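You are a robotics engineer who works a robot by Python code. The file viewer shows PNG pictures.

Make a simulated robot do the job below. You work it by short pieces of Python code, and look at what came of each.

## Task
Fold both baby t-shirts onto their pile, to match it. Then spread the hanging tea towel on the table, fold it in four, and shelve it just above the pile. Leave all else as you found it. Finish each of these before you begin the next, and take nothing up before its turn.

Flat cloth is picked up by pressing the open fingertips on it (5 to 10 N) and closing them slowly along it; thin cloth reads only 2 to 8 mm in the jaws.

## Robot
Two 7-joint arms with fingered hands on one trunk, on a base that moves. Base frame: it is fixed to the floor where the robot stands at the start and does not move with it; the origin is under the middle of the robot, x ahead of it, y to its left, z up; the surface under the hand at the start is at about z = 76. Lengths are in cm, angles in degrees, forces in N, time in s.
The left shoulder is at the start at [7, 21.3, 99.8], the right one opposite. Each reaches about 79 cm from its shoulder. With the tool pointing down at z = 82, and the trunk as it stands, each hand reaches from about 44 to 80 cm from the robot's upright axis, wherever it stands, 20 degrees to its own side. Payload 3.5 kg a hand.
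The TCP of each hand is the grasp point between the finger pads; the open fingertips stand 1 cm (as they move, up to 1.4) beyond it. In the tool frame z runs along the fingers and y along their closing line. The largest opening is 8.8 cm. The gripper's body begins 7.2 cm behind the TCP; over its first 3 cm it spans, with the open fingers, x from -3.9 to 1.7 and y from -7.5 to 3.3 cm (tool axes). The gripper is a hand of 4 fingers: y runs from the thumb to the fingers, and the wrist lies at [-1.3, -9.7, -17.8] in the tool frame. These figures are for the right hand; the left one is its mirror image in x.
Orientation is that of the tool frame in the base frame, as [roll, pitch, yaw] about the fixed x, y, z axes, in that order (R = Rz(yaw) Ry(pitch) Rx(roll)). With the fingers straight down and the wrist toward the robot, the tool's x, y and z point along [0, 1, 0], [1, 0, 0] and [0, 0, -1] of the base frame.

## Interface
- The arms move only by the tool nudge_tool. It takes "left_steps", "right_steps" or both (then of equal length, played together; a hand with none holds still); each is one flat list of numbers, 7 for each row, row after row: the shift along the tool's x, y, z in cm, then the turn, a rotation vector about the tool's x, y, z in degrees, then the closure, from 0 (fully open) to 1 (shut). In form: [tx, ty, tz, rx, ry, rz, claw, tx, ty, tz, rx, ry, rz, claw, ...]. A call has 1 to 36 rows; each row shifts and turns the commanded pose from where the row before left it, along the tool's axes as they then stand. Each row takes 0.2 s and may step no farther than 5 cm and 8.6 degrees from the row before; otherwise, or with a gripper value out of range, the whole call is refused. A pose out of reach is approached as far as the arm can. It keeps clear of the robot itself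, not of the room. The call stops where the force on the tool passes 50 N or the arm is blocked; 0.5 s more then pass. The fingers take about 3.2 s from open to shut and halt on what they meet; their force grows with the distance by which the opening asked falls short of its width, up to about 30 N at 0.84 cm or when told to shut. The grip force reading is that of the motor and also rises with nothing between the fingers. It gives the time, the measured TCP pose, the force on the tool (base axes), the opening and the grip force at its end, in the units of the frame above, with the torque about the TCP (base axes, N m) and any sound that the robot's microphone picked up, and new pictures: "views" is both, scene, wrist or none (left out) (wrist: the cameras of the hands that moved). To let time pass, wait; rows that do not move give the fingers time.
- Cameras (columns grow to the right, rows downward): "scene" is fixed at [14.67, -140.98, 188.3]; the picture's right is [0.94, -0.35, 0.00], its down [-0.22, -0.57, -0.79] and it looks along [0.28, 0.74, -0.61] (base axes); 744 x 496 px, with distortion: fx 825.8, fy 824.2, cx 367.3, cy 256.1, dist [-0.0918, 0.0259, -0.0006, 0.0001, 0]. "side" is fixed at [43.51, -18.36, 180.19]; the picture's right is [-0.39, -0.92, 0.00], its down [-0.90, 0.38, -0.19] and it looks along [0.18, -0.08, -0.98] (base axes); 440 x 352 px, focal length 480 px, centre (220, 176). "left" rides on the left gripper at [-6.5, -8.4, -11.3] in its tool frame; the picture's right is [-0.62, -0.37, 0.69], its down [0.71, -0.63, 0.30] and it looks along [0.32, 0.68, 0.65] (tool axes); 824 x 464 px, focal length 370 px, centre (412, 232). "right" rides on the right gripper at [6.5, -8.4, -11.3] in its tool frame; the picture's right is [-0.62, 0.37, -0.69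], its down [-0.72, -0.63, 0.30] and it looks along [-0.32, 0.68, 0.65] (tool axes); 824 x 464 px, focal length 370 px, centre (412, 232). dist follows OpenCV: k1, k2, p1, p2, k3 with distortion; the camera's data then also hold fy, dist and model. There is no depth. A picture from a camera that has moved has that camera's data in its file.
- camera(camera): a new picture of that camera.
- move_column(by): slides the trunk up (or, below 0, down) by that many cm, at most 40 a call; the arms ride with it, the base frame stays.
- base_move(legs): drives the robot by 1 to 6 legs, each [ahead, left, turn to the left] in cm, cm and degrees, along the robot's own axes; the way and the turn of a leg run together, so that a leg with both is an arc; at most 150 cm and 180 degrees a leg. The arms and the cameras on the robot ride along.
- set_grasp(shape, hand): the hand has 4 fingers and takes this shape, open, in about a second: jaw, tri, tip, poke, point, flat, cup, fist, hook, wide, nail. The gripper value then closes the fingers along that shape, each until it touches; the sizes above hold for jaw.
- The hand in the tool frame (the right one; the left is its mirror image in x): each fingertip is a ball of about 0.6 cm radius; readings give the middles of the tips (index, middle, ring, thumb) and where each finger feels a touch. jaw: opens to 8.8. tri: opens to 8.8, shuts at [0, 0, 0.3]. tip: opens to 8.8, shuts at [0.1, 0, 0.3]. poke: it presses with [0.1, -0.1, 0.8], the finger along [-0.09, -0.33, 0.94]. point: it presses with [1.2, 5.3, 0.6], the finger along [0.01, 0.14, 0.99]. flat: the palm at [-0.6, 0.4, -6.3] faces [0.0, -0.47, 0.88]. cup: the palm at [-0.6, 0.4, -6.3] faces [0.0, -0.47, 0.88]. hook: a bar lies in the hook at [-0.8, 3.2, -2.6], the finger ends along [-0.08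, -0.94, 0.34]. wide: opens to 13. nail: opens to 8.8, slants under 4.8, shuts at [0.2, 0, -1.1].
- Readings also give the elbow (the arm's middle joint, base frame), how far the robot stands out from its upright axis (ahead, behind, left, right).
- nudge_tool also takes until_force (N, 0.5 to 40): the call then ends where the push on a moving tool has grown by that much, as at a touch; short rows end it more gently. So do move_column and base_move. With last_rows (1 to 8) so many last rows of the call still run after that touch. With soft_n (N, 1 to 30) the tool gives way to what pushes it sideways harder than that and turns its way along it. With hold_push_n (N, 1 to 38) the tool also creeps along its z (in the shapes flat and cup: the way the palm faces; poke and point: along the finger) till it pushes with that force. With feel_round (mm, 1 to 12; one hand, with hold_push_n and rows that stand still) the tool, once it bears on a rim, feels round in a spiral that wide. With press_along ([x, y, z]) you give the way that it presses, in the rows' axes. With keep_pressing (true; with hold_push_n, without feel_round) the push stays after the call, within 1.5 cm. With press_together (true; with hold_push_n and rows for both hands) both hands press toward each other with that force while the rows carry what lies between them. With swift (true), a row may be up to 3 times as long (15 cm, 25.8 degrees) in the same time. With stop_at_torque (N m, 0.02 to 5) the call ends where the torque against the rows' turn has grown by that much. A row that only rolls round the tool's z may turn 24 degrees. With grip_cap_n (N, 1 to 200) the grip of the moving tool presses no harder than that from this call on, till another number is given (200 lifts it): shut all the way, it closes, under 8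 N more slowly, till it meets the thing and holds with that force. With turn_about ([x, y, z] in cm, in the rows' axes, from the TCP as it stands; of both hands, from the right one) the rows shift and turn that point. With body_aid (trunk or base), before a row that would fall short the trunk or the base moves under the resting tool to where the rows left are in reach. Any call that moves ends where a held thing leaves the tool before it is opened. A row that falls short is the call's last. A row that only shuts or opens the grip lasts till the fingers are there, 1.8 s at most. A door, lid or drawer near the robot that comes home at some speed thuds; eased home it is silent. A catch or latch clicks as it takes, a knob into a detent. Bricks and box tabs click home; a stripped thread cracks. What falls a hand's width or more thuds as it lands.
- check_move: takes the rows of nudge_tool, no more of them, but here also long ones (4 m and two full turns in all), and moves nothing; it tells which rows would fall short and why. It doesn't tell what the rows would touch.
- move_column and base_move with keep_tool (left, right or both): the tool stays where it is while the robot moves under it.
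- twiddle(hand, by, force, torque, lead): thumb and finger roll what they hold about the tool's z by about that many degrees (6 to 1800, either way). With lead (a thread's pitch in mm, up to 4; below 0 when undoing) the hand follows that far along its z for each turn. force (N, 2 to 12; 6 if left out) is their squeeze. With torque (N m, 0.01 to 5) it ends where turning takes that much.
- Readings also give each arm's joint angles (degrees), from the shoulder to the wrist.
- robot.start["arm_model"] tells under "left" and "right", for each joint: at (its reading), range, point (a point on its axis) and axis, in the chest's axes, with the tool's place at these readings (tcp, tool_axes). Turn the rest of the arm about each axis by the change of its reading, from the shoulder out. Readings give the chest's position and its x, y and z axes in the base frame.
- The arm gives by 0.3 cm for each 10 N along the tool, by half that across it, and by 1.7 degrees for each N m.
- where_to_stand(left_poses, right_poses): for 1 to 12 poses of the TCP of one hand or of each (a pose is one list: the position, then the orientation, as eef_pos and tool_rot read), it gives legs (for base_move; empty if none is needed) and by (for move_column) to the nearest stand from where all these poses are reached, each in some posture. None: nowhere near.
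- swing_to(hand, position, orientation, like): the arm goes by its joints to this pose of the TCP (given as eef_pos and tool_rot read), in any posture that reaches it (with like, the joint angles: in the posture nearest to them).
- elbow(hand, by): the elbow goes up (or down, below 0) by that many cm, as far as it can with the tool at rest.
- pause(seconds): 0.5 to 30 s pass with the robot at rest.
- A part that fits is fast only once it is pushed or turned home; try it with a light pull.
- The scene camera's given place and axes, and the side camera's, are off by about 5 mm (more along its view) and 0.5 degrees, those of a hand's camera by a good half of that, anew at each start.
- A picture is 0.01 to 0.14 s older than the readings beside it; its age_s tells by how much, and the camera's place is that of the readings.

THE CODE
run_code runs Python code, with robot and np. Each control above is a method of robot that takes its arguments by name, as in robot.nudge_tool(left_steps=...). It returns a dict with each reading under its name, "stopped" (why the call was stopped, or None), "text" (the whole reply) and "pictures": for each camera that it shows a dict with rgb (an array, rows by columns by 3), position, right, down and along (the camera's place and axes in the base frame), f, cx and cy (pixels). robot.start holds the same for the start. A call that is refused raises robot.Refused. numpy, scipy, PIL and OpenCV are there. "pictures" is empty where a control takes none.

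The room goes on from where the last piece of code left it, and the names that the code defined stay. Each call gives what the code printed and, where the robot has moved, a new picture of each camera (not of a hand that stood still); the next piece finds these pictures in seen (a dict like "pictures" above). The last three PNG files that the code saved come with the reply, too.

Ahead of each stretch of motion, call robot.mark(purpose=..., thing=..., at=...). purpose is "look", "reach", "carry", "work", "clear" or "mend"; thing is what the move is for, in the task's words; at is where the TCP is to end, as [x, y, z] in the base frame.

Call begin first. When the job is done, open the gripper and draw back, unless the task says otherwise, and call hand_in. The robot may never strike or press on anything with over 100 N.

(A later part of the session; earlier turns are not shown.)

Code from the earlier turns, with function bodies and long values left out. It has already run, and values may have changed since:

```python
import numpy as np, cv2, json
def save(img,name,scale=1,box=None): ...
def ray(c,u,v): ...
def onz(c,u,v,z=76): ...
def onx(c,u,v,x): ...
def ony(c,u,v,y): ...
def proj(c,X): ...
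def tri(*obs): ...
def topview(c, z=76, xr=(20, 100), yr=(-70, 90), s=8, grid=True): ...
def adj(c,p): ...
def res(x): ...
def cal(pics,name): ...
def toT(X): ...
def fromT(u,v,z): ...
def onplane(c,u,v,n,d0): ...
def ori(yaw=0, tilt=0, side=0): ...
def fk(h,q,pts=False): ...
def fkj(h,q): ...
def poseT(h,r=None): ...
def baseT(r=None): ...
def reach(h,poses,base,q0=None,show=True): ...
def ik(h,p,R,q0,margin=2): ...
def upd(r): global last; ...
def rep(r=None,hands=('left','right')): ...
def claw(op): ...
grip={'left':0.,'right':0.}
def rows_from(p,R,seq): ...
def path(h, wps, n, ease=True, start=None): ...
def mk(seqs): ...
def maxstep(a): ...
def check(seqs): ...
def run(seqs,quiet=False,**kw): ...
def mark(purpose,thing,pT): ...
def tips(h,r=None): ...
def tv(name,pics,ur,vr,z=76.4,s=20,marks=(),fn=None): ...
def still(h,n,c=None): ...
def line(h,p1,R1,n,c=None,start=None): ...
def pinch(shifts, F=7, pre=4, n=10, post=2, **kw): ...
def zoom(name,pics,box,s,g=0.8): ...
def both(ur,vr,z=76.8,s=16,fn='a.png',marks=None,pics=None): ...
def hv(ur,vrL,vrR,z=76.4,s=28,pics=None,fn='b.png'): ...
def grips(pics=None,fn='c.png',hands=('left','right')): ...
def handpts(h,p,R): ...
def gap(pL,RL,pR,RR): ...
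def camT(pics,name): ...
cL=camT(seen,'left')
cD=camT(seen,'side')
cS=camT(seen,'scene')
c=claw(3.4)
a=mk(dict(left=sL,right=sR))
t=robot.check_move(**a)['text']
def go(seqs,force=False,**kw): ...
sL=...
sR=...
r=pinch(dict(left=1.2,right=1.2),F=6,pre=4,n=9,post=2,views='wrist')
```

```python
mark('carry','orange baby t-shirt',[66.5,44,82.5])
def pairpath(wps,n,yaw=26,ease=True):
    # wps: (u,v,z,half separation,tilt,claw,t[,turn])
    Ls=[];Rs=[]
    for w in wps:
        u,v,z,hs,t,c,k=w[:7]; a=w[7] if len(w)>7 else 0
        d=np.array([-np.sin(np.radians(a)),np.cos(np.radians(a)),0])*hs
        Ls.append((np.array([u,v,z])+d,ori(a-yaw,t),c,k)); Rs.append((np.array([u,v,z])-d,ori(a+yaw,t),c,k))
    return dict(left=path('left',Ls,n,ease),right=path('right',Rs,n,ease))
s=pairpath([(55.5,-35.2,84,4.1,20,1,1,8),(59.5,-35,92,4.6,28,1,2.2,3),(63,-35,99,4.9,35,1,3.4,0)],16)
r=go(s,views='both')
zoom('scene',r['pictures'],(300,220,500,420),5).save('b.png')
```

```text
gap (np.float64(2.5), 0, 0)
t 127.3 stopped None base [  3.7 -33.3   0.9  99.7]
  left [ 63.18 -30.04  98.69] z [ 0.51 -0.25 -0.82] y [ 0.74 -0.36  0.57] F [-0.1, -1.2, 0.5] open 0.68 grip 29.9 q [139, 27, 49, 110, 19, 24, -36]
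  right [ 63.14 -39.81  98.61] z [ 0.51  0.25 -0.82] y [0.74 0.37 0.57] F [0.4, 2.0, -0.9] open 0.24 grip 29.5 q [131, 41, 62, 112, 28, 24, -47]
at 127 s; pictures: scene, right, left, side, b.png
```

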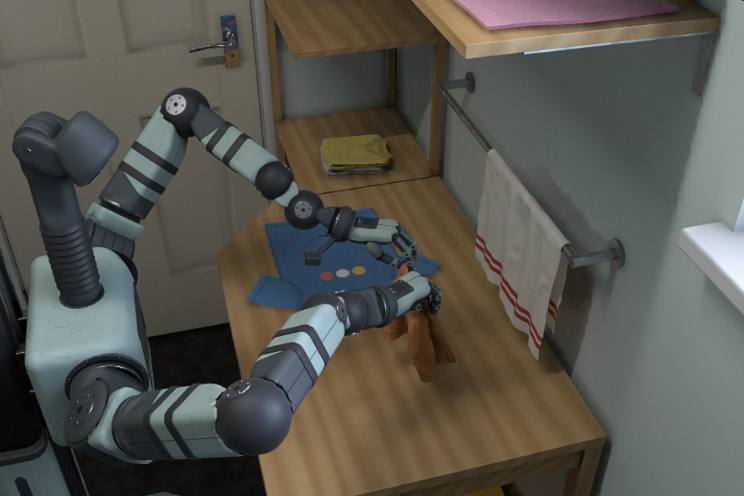

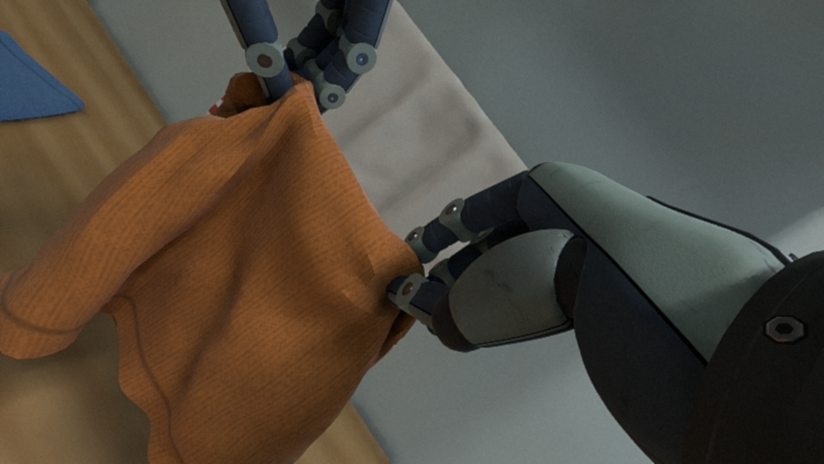

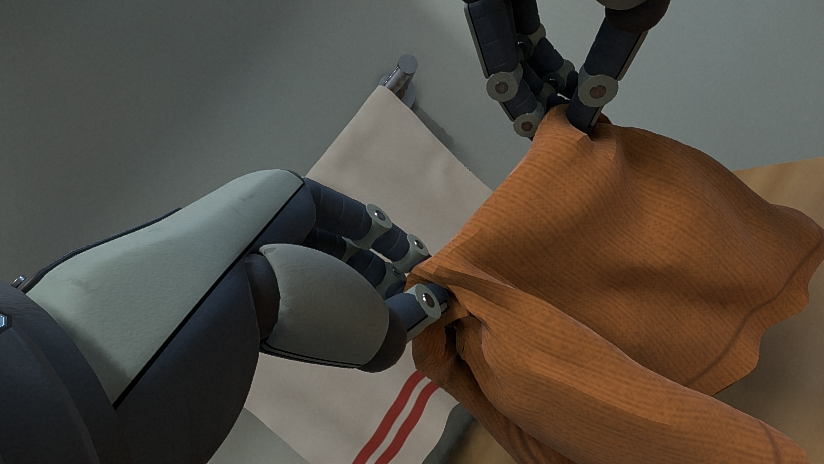

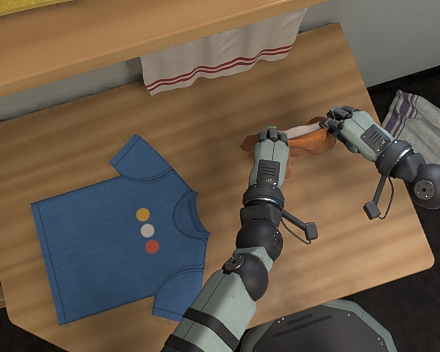

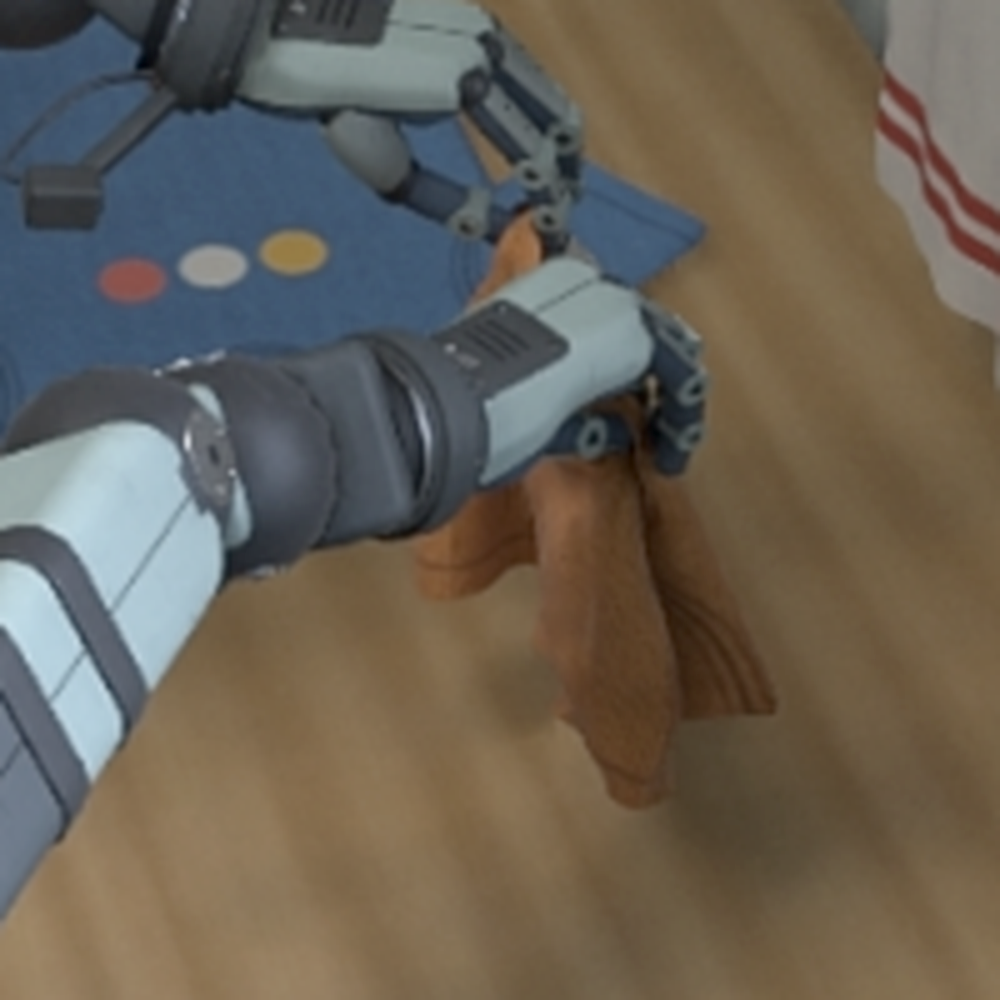

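```python
zoom('right',seen,(0,40,480,464),2.4,0.7).save('a.png')
zoom('left',seen,(380,60,824,464),2.5,0.7).save('b.png')
zoom('side',seen,(220,90,380,200),7,0.7).save('c.png')
cR=camT(seen,'right'); cS=camT(seen,'scene'); cL=camT(seen,'left'); cD=camT(seen,'side')
print('hem left corner',tri((cR,15,352),(cS,387,339)))
print('hem right corner',onx(cS,427,381,63),'collar right',onx(cS,455,362,68))
```

```text
hem left corner (array([ 59.7, -32.5,  84.6]), [0.32, 0.32])
hem right corner [ 63.         -45.33878224  85.10658421] collar right [ 68.         -45.10323439  88.17929725]
at 127 s; pictures: a.png, b.png, c.png
```

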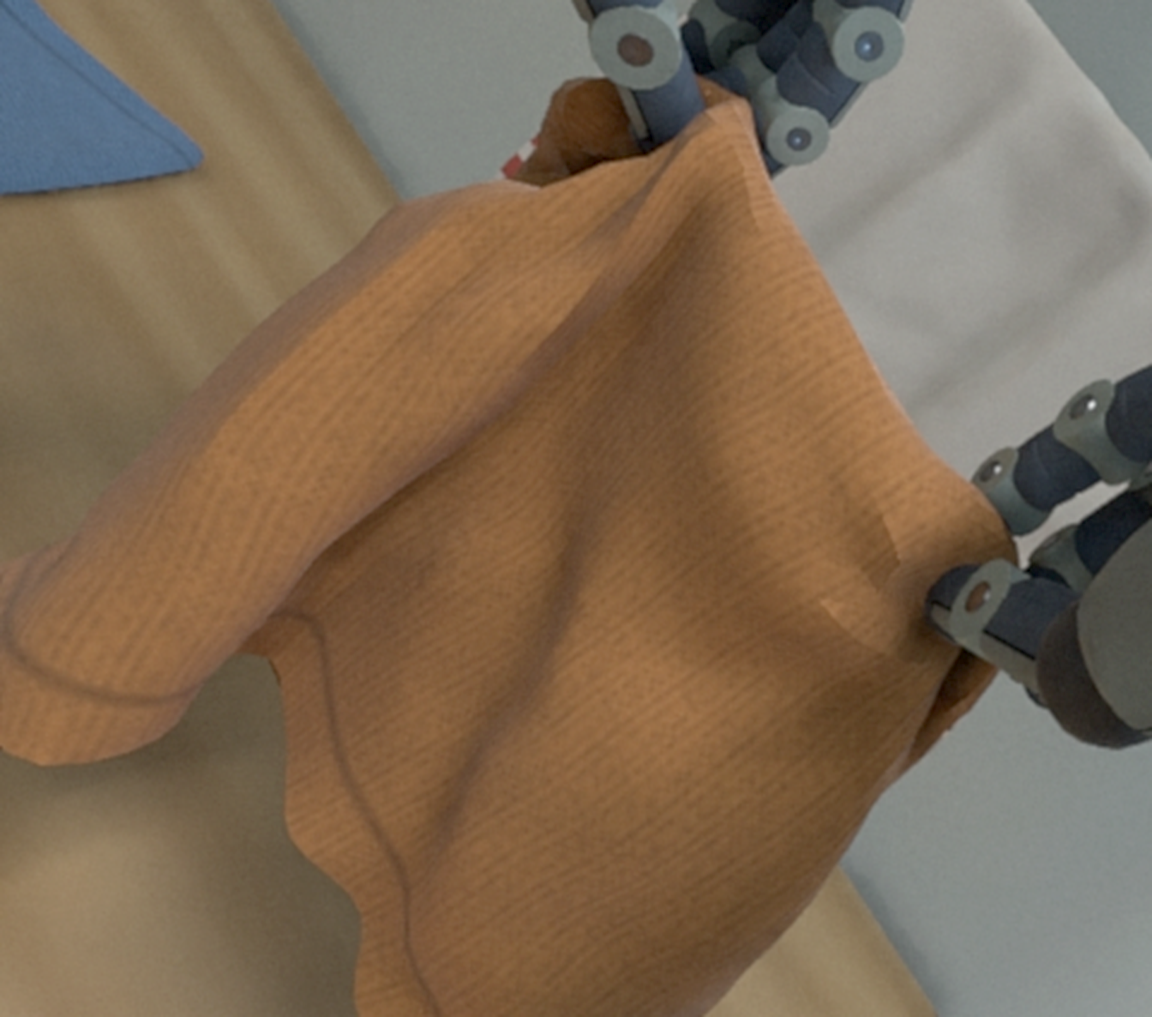

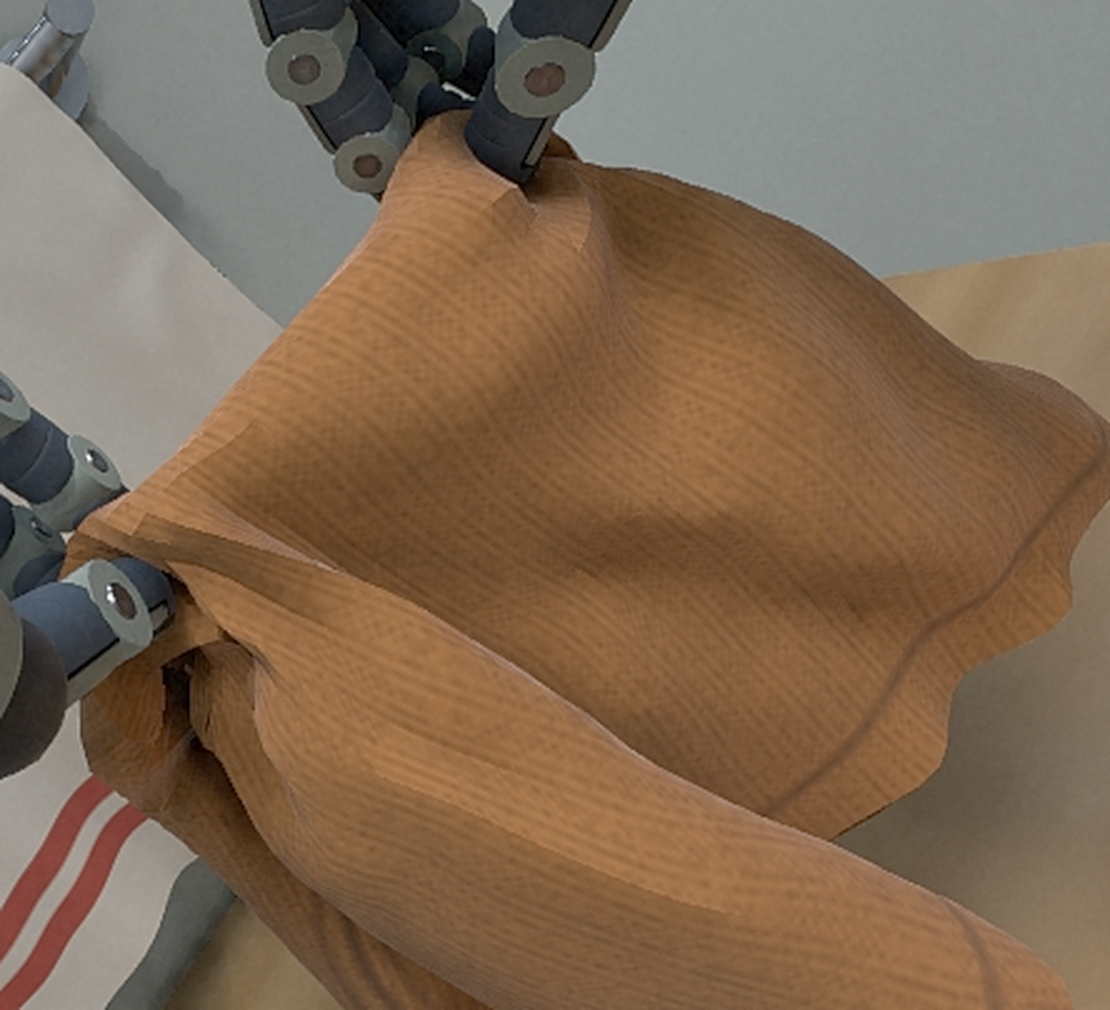

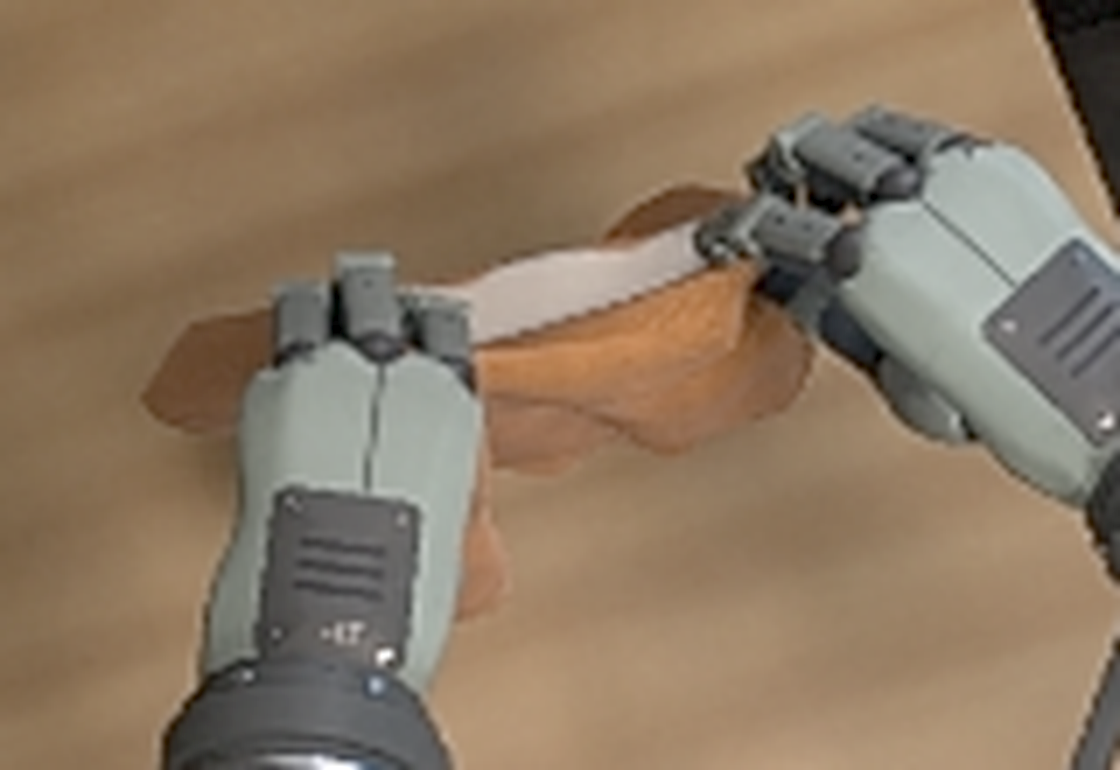

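```python
mark('mend','orange baby t-shirt',[59.5,-36,79.3])
s=pairpath([(52,-36,98.5,4.9,5,1,1),(42,-36,95.5,4.9,-22,1,2),(46.5,-36,91.5,4.9,-25,1,2.7),(52.5,-36,86.3,4.9,-25,1,3.6),(57,-36,81.8,4.9,-25,1,4.4),(59.5,-36,79.3,4.9,-25,1,5)],32,yaw=30)
r=go(s,views='wrist')
pc=both((32,72),(-55,-14),z=77.5)
zoom('scene',pc,(260,280,460,450),5).save('b.png')
```

```text
gap (np.float64(-3.0), 0, 0)
t 134.3 stopped None base [  3.7 -33.3   0.9  99.8]
  left [ 59.53 -31.23  79.34] z [-0.36  0.19 -0.91] y [ 0.78 -0.47 -0.41] F [-1.0, 2.5, 0.0] open 0.65 grip 30.6 q [121, -5, 38, 70, 34, -37, -35]
  right [ 59.68 -40.86  79.36] z [-0.36 -0.19 -0.91] y [ 0.79  0.47 -0.41] F [0.4, -2.6, 0.0] open 0.0 grip 30.3 q [118, 9, 50, 74, 50, -29, -50]
at 135 s; pictures: scene, right, left, side, a.png, b.png
```

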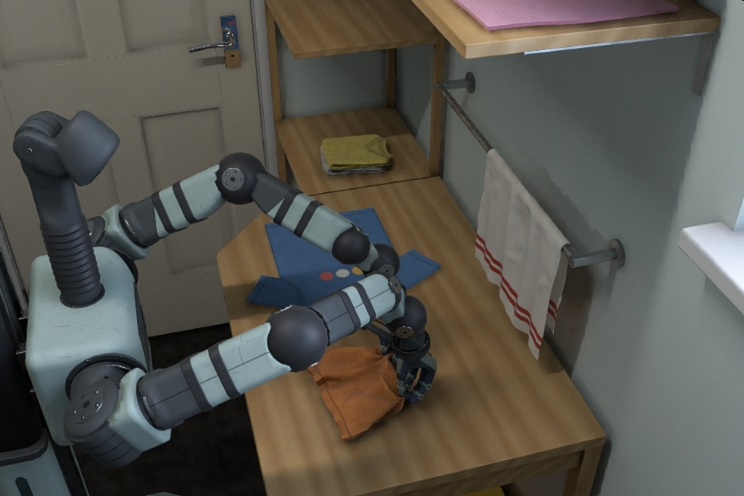

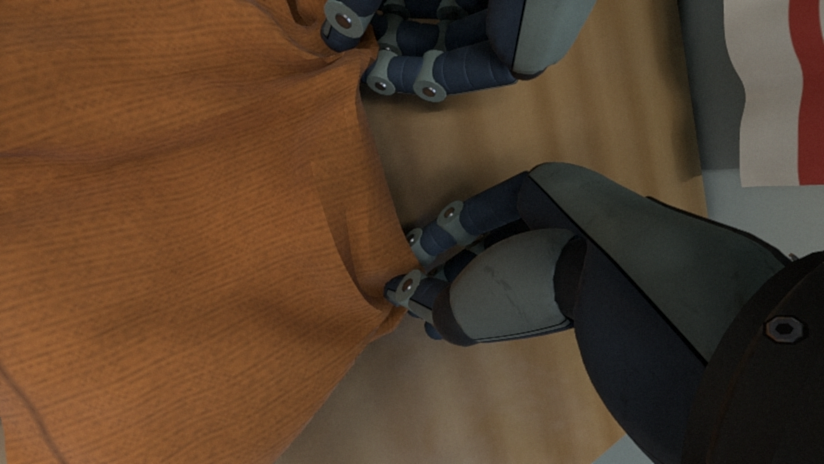

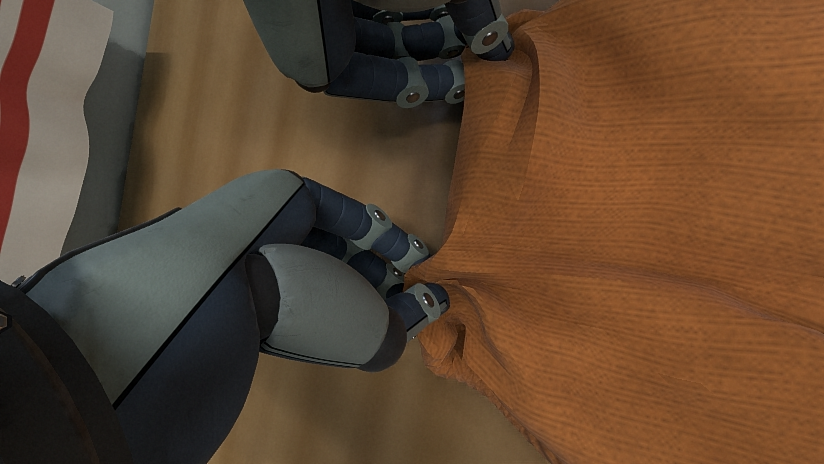

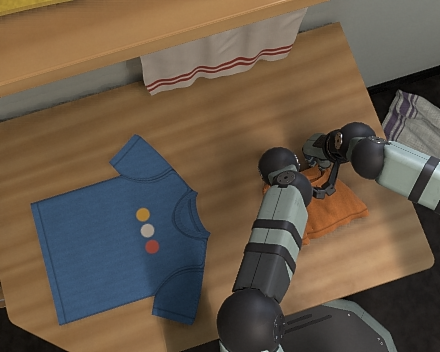

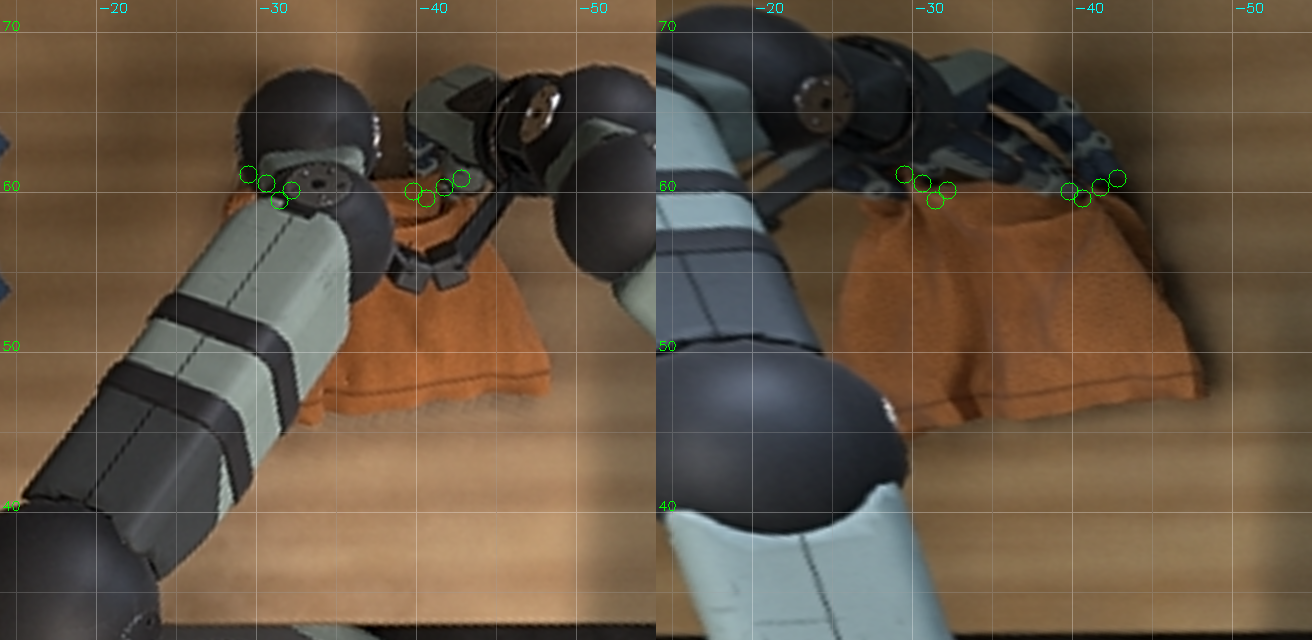

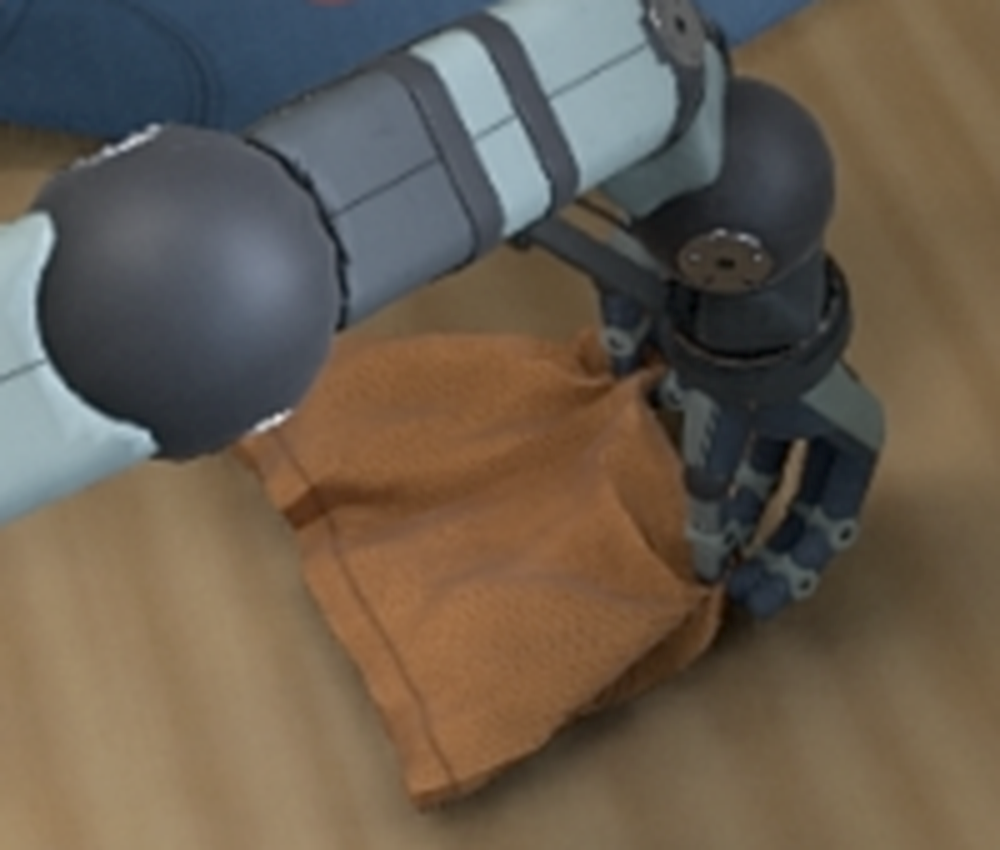

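```python
def go(seqs,force=False,mingap=0.3,**kw):
    a=mk(seqs); t=robot.check_move(**a)['text']; ms=maxstep(a)
    ok=t.startswith('every row is in reach')
    n=len(next(iter(seqs.values())))
    A=seqs.get('left') or [poseT('left')]*n; B=seqs.get('right') or [poseT('right')]*n
    g=min(gap(p[0],p[1],q[0],q[1]) for p,q in zip(A,B)); print('gap',g)
    if (not ok or g[0]<mingap) and not force:
        print(ms,t); raise RuntimeError('not run')
    return run(seqs,**kw)
c=claw(3.2)
sL=path('left',[([59.8,-31.0,79.3],ori(-32,-8),0.95,3),([60.5,-30.3,79.6],ori(-32,0),c,8),([60,-28.5,84],ori(-30,0),c,11),([52,-22,92],ori(-25,0),c,16)],16,ease=False)
sR=path('right',[([59.9,-41.1,79.3],ori(32,-8),0.95,3),([60.6,-41.8,79.6],ori(32,0),c,8),([60,-43.5,84],ori(30,0),c,11),([52,-51,92],ori(25,0),c,16)],16,ease=False)
r=go(dict(left=sL,right=sR),mingap=-2.5,views='wrist')
hv((38,66),(-52,-22),(-52,-22),z=78,s=24)
pc=both((32,72),(-55,-14),z=77.5)
zoom('scene',pc,(260,280,460,450),5).save('c.png')
```

```text
gap (np.float64(-1.0), 0, 0)
t 138.9 stopped None base [  3.7 -33.3   0.9  99.7]
  left [ 51.81 -22.36  92.27] z [-0.01  0.02 -1.  ] y [ 0.91 -0.41 -0.01] F [-0.4, -0.2, 0.6] open 2.77 grip 0.1 q [152, 28, 44, 118, 37, -9, -27]
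  right [ 51.73 -50.8   92.21] z [ 0.   -0.02 -1.  ] y [ 0.91  0.42 -0.01] F [0.3, 0.1, -0.4] open 3.14 grip 0.1 q [147, 48, 53, 120, 53, -8, -41]
at 139 s; pictures: scene, right, left, side, b.png, a.png, c.png
```

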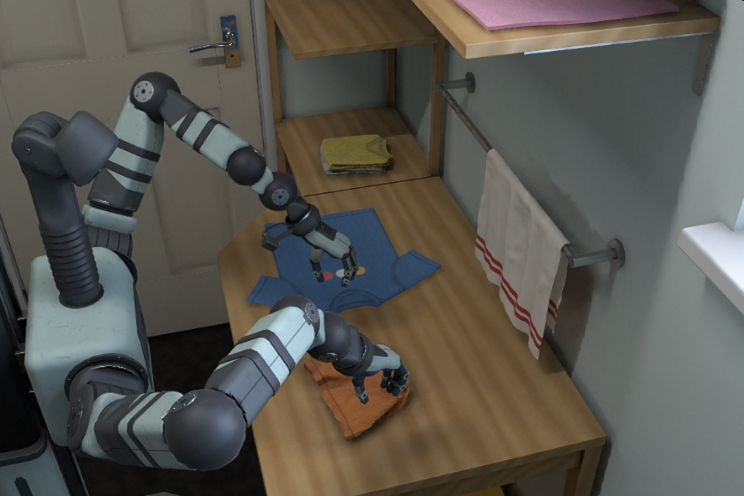

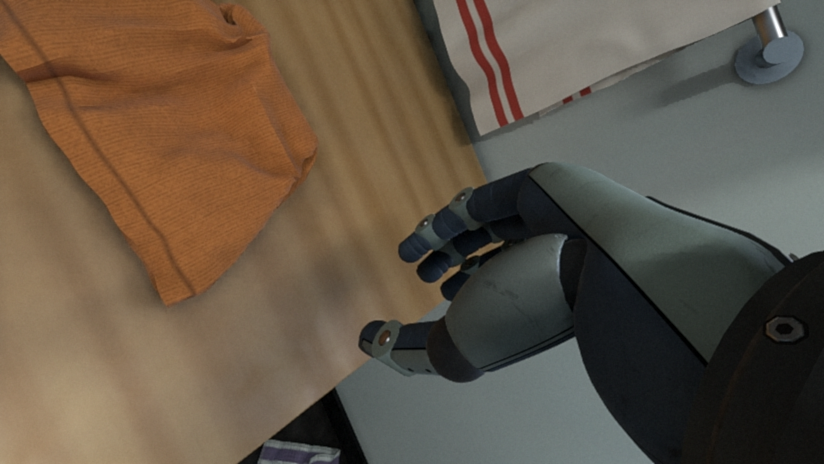

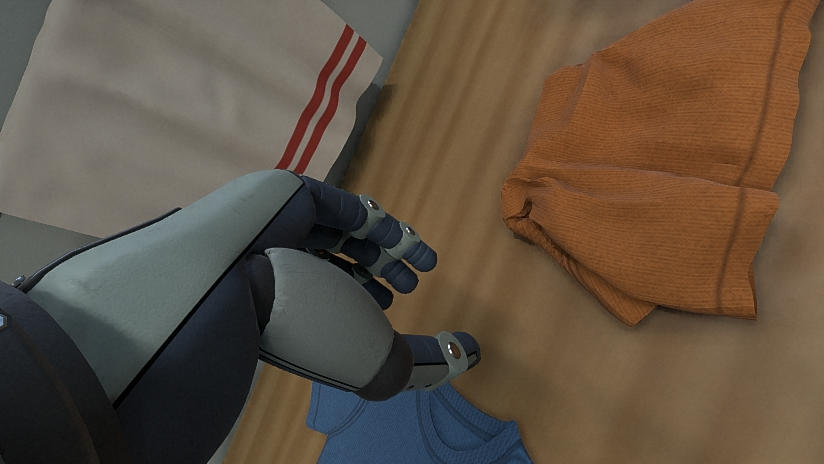

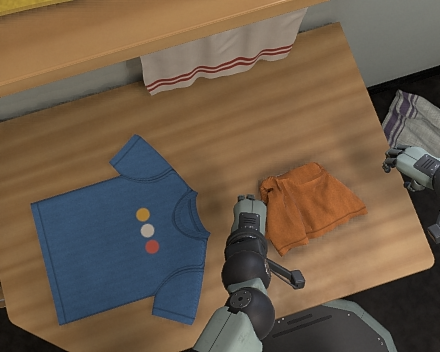

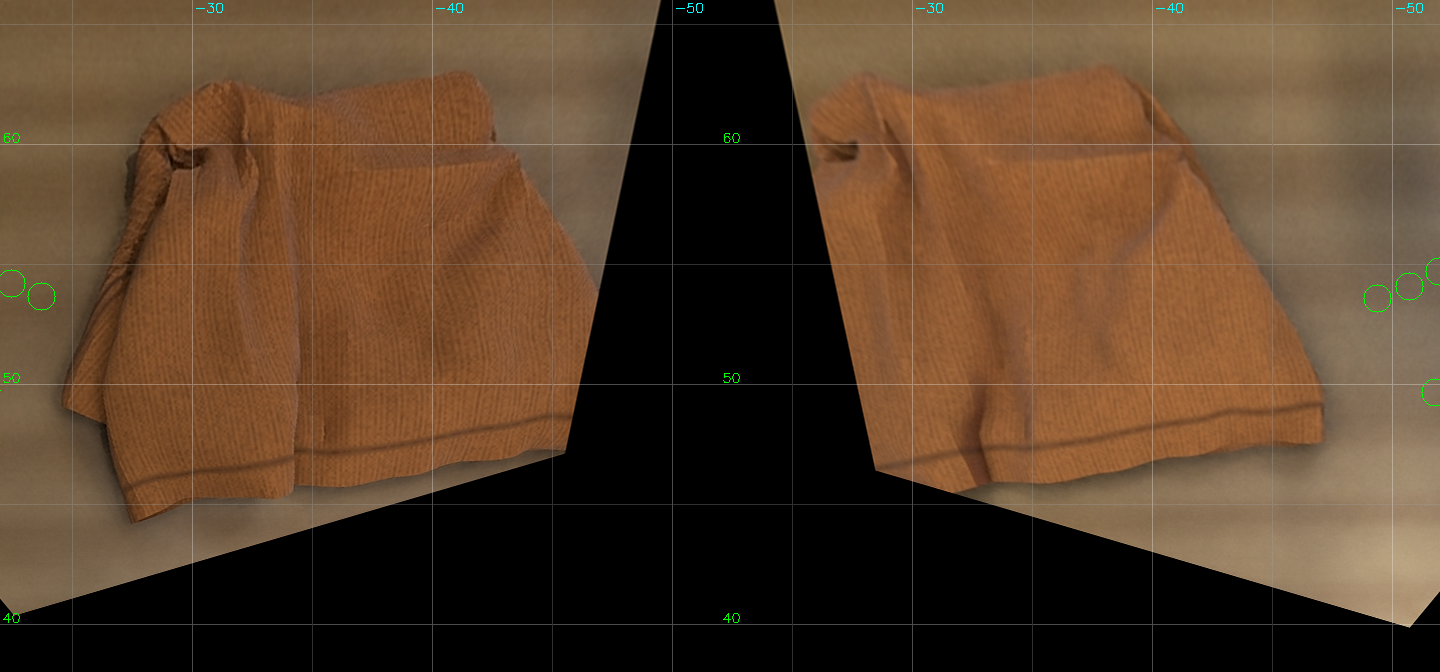

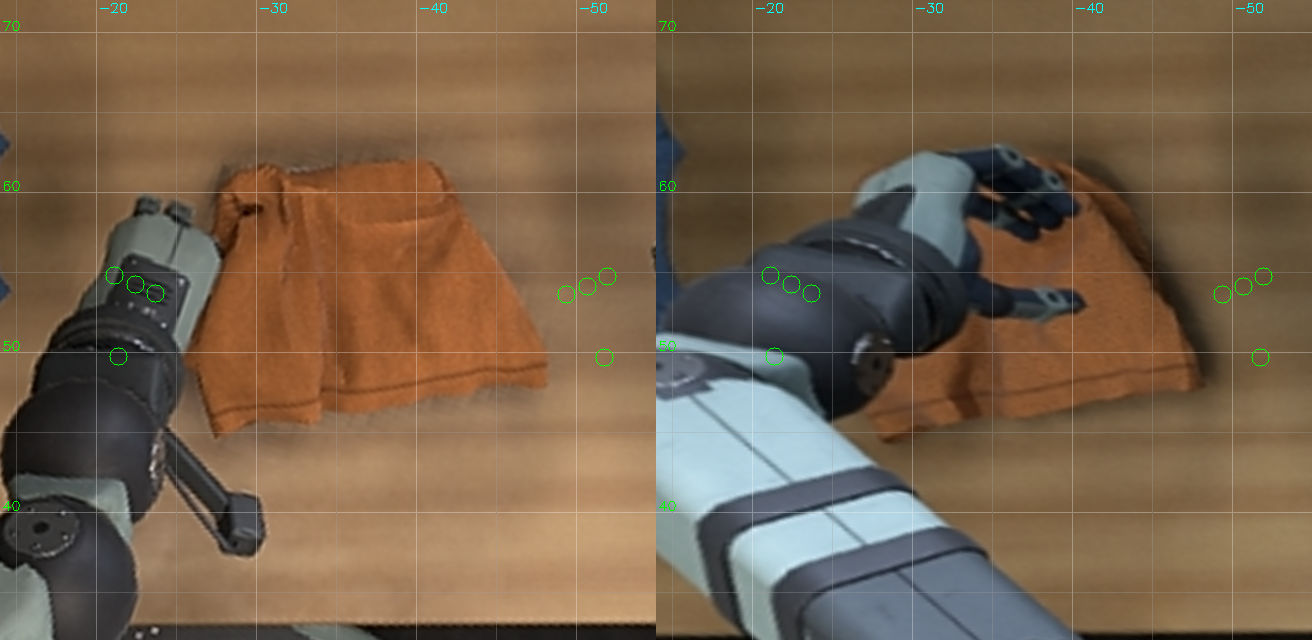

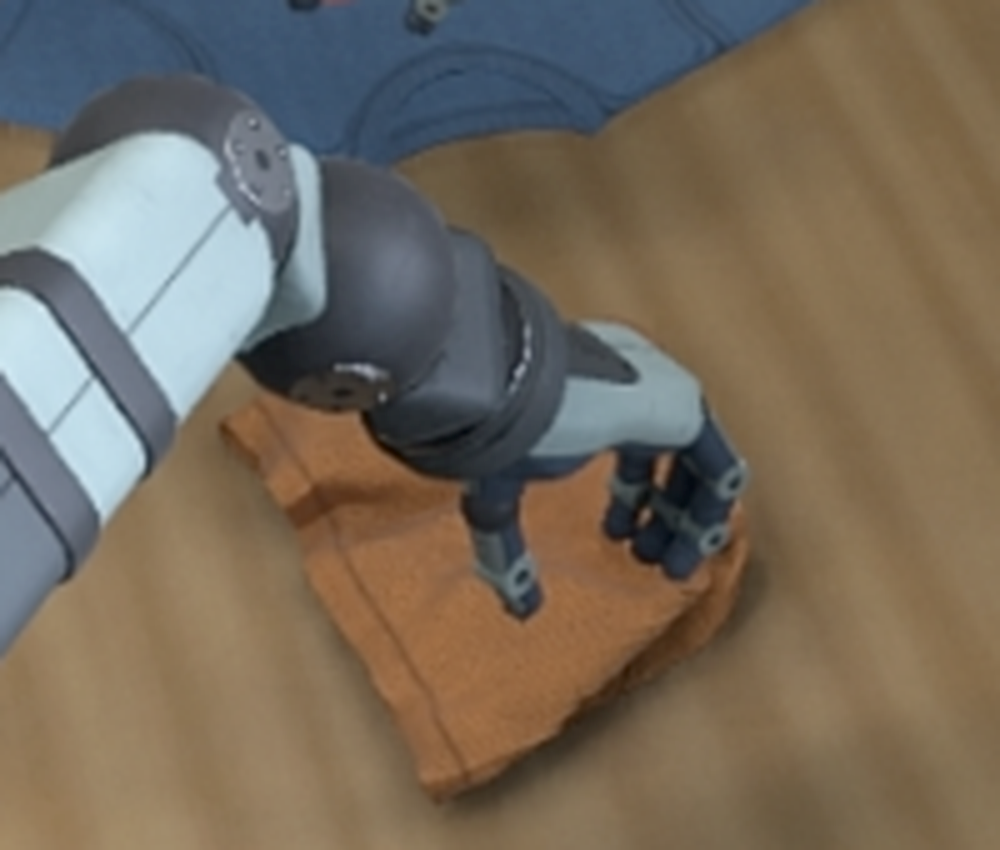

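```python
mark('mend','orange baby t-shirt',[47.3,-37,77.4])
c=claw(2.3)
sL=path('left',[([45.85,-28.8,81],ori(-25,0),c)],9); sR=path('right',[([48.75,-45.45,81],ori(30,0),c)],9)
r=go(dict(left=sL,right=sR),views='wrist')
hv((38,60),(-42,-20),(-54,-32),z=76.8,s=30)
```

```text
gap (np.float64(8.8), 0, 0)
t 142.0 stopped None base [  3.7 -33.3   0.9  99.7]
  left [ 46.05 -28.7   80.97] z [-0.    0.01 -1.  ] y [ 0.91 -0.42 -0.01] F [-0.3, -0.2, 0.2] open 2.18 grip 0.1 q [140, 15, 46, 132, 35, 16, -9]
  right [ 48.92 -45.46  80.95] z [-0. -0. -1.] y [ 0.87  0.5  -0.  ] F [0.1, -0.2, -0.1] open 2.42 grip 0.0 q [131, 43, 51, 130, 42, 13, -38]
at 142 s; pictures: scene, right, left, side, b.png
```

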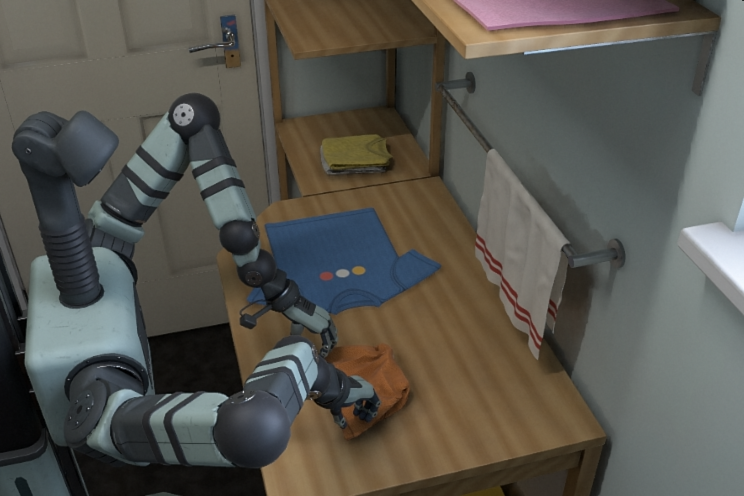

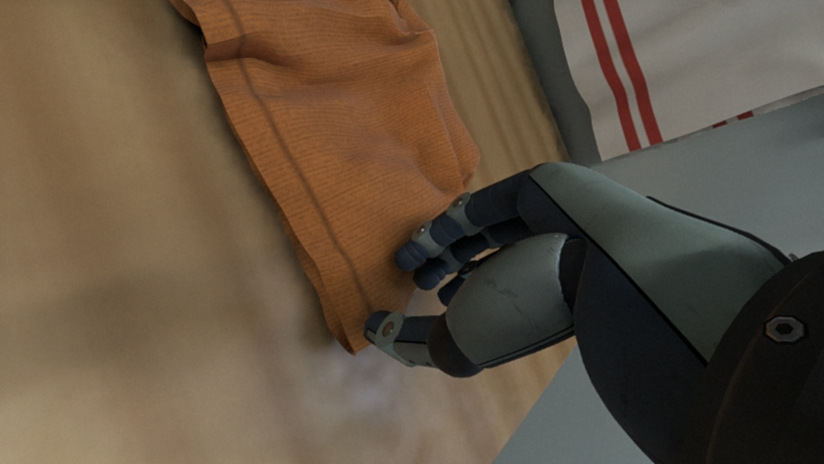

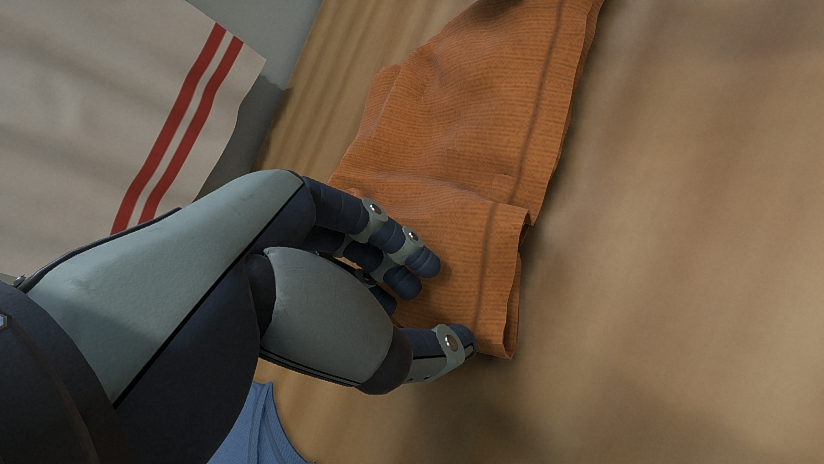

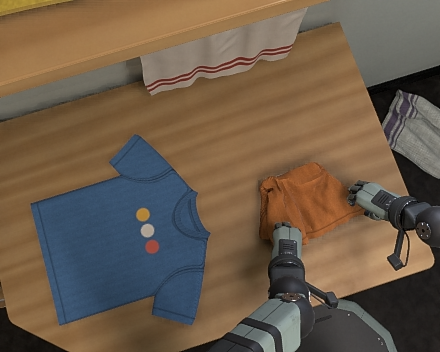

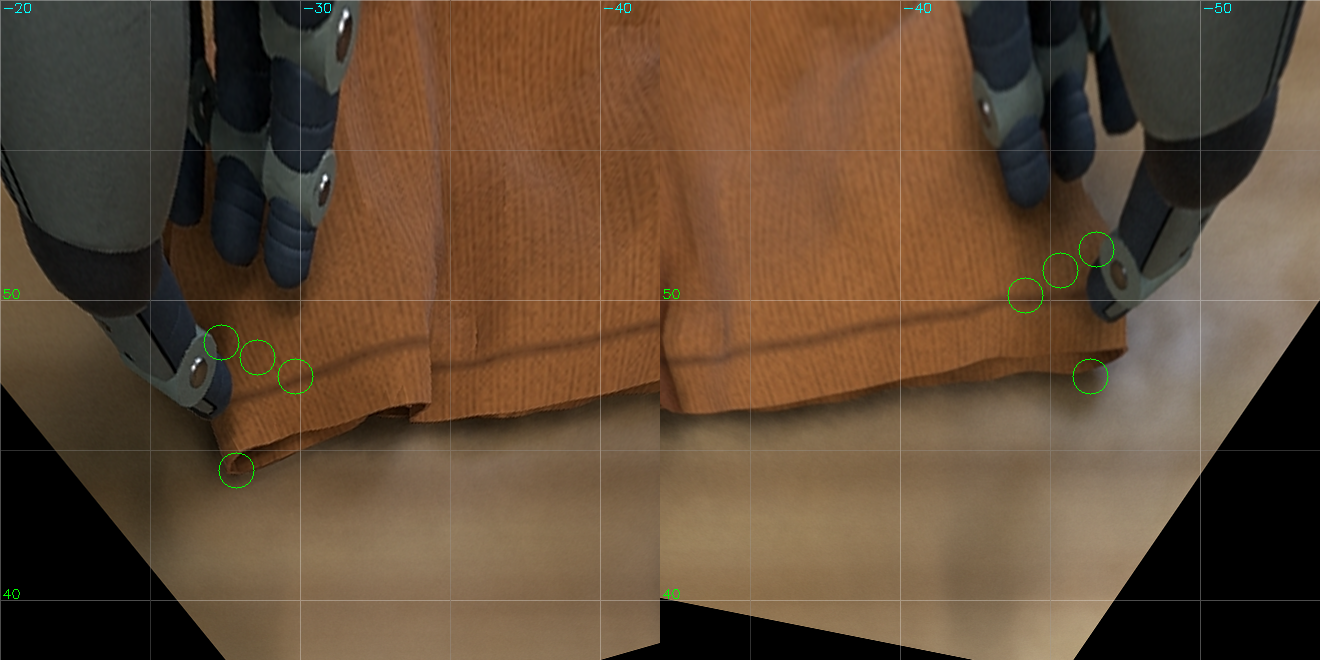

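```python
r=go(dict(left=line('left',[45.6,-28.7,76.9],ori(-25),8),right=line('right',[48.6,-45.5,76.9],ori(30),8)),until_force=3)
r=pinch(dict(left=0.9,right=0.9),F=6,pre=3,n=7,post=2,views='wrist')
grips()
sL=path('left',[([48.5,-28,84],ori(-23,0),1,1),([54,-26.5,90.5],ori(-18,-5),1,2),([61,-25.5,93],ori(-12,-8),1,3)],14)
sR=path('right',[([50.5,-45.5,84],ori(27,0),1,1),([55,-46.3,90.5],ori(20,-5),1,2),([61.5,-46.8,93],ori(12,-8),1,3)],14)
r=go(dict(left=sL,right=sR),views='wrist')
pc=both((32,72),(-55,-14),z=77)
```

```text
gap (np.float64(8.8), 0, 0)
t 144.1 stopped stopped in row 8 (right hand): the force on the tool changed by as much as was asked; the commanded pose now lies on the row's line, as far along as the tool got base [  3.7 -33.3   0.9  99.7]
  left [ 45.6  -28.81  77.81] z [ 0. -0. -1.] y [ 0.91 -0.42  0.  ] F [-0.4, 0.4, 0.2] open 2.18 grip 0.0 q [134, 14, 45, 132, 34, 23, -9]
  right [ 48.64 -45.46  78.08] z [ 0.  0. -1.] y [0.86 0.5  0.  ] F [0.3, -0.2, 1.7] open 2.48 grip 0.1 q [126, 43, 49, 130, 39, 18, -41]
t 147.0 stopped None base [  3.7 -33.3   0.9  99.8]
  left [ 46.45 -29.15  77.07] z [ 0.01 -0.   -1.  ] y [ 0.91 -0.42  0.01] F [-1.2, 1.4, 6.1] open 0.24 grip 30.1 q [132, 13, 44, 130, 34, 24, -11]
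  right [ 49.43 -44.96  77.77] z [ 0.01  0.01 -1.  ] y [0.87 0.5  0.01] F [-0.5, -1.4, 6.7] open 0.55 grip 30.0 q [125, 42, 49, 128, 38, 18, -41]
gap (np.float64(7.0), 0, 0)
t 150.5 stopped None base [  3.7 -33.3   0.9  99.8]
  left [ 61.14 -25.52  92.7 ] z [-0.14  0.03 -0.99] y [ 0.97 -0.21 -0.14] F [-0.5, -0.3, 0.0] open 0.04 grip 30.1 q [140, 9, 42, 85, 40, -26, -21]
  right [ 61.53 -46.76  92.62] z [-0.14 -0.03 -0.99] y [ 0.97  0.21 -0.14] F [0.0, 0.2, -0.7] open 0.0 grip 30.7 q [136, 22, 52, 86, 54, -20, -36]
at 151 s; pictures: scene, right, left, side, c.png, a.png
```

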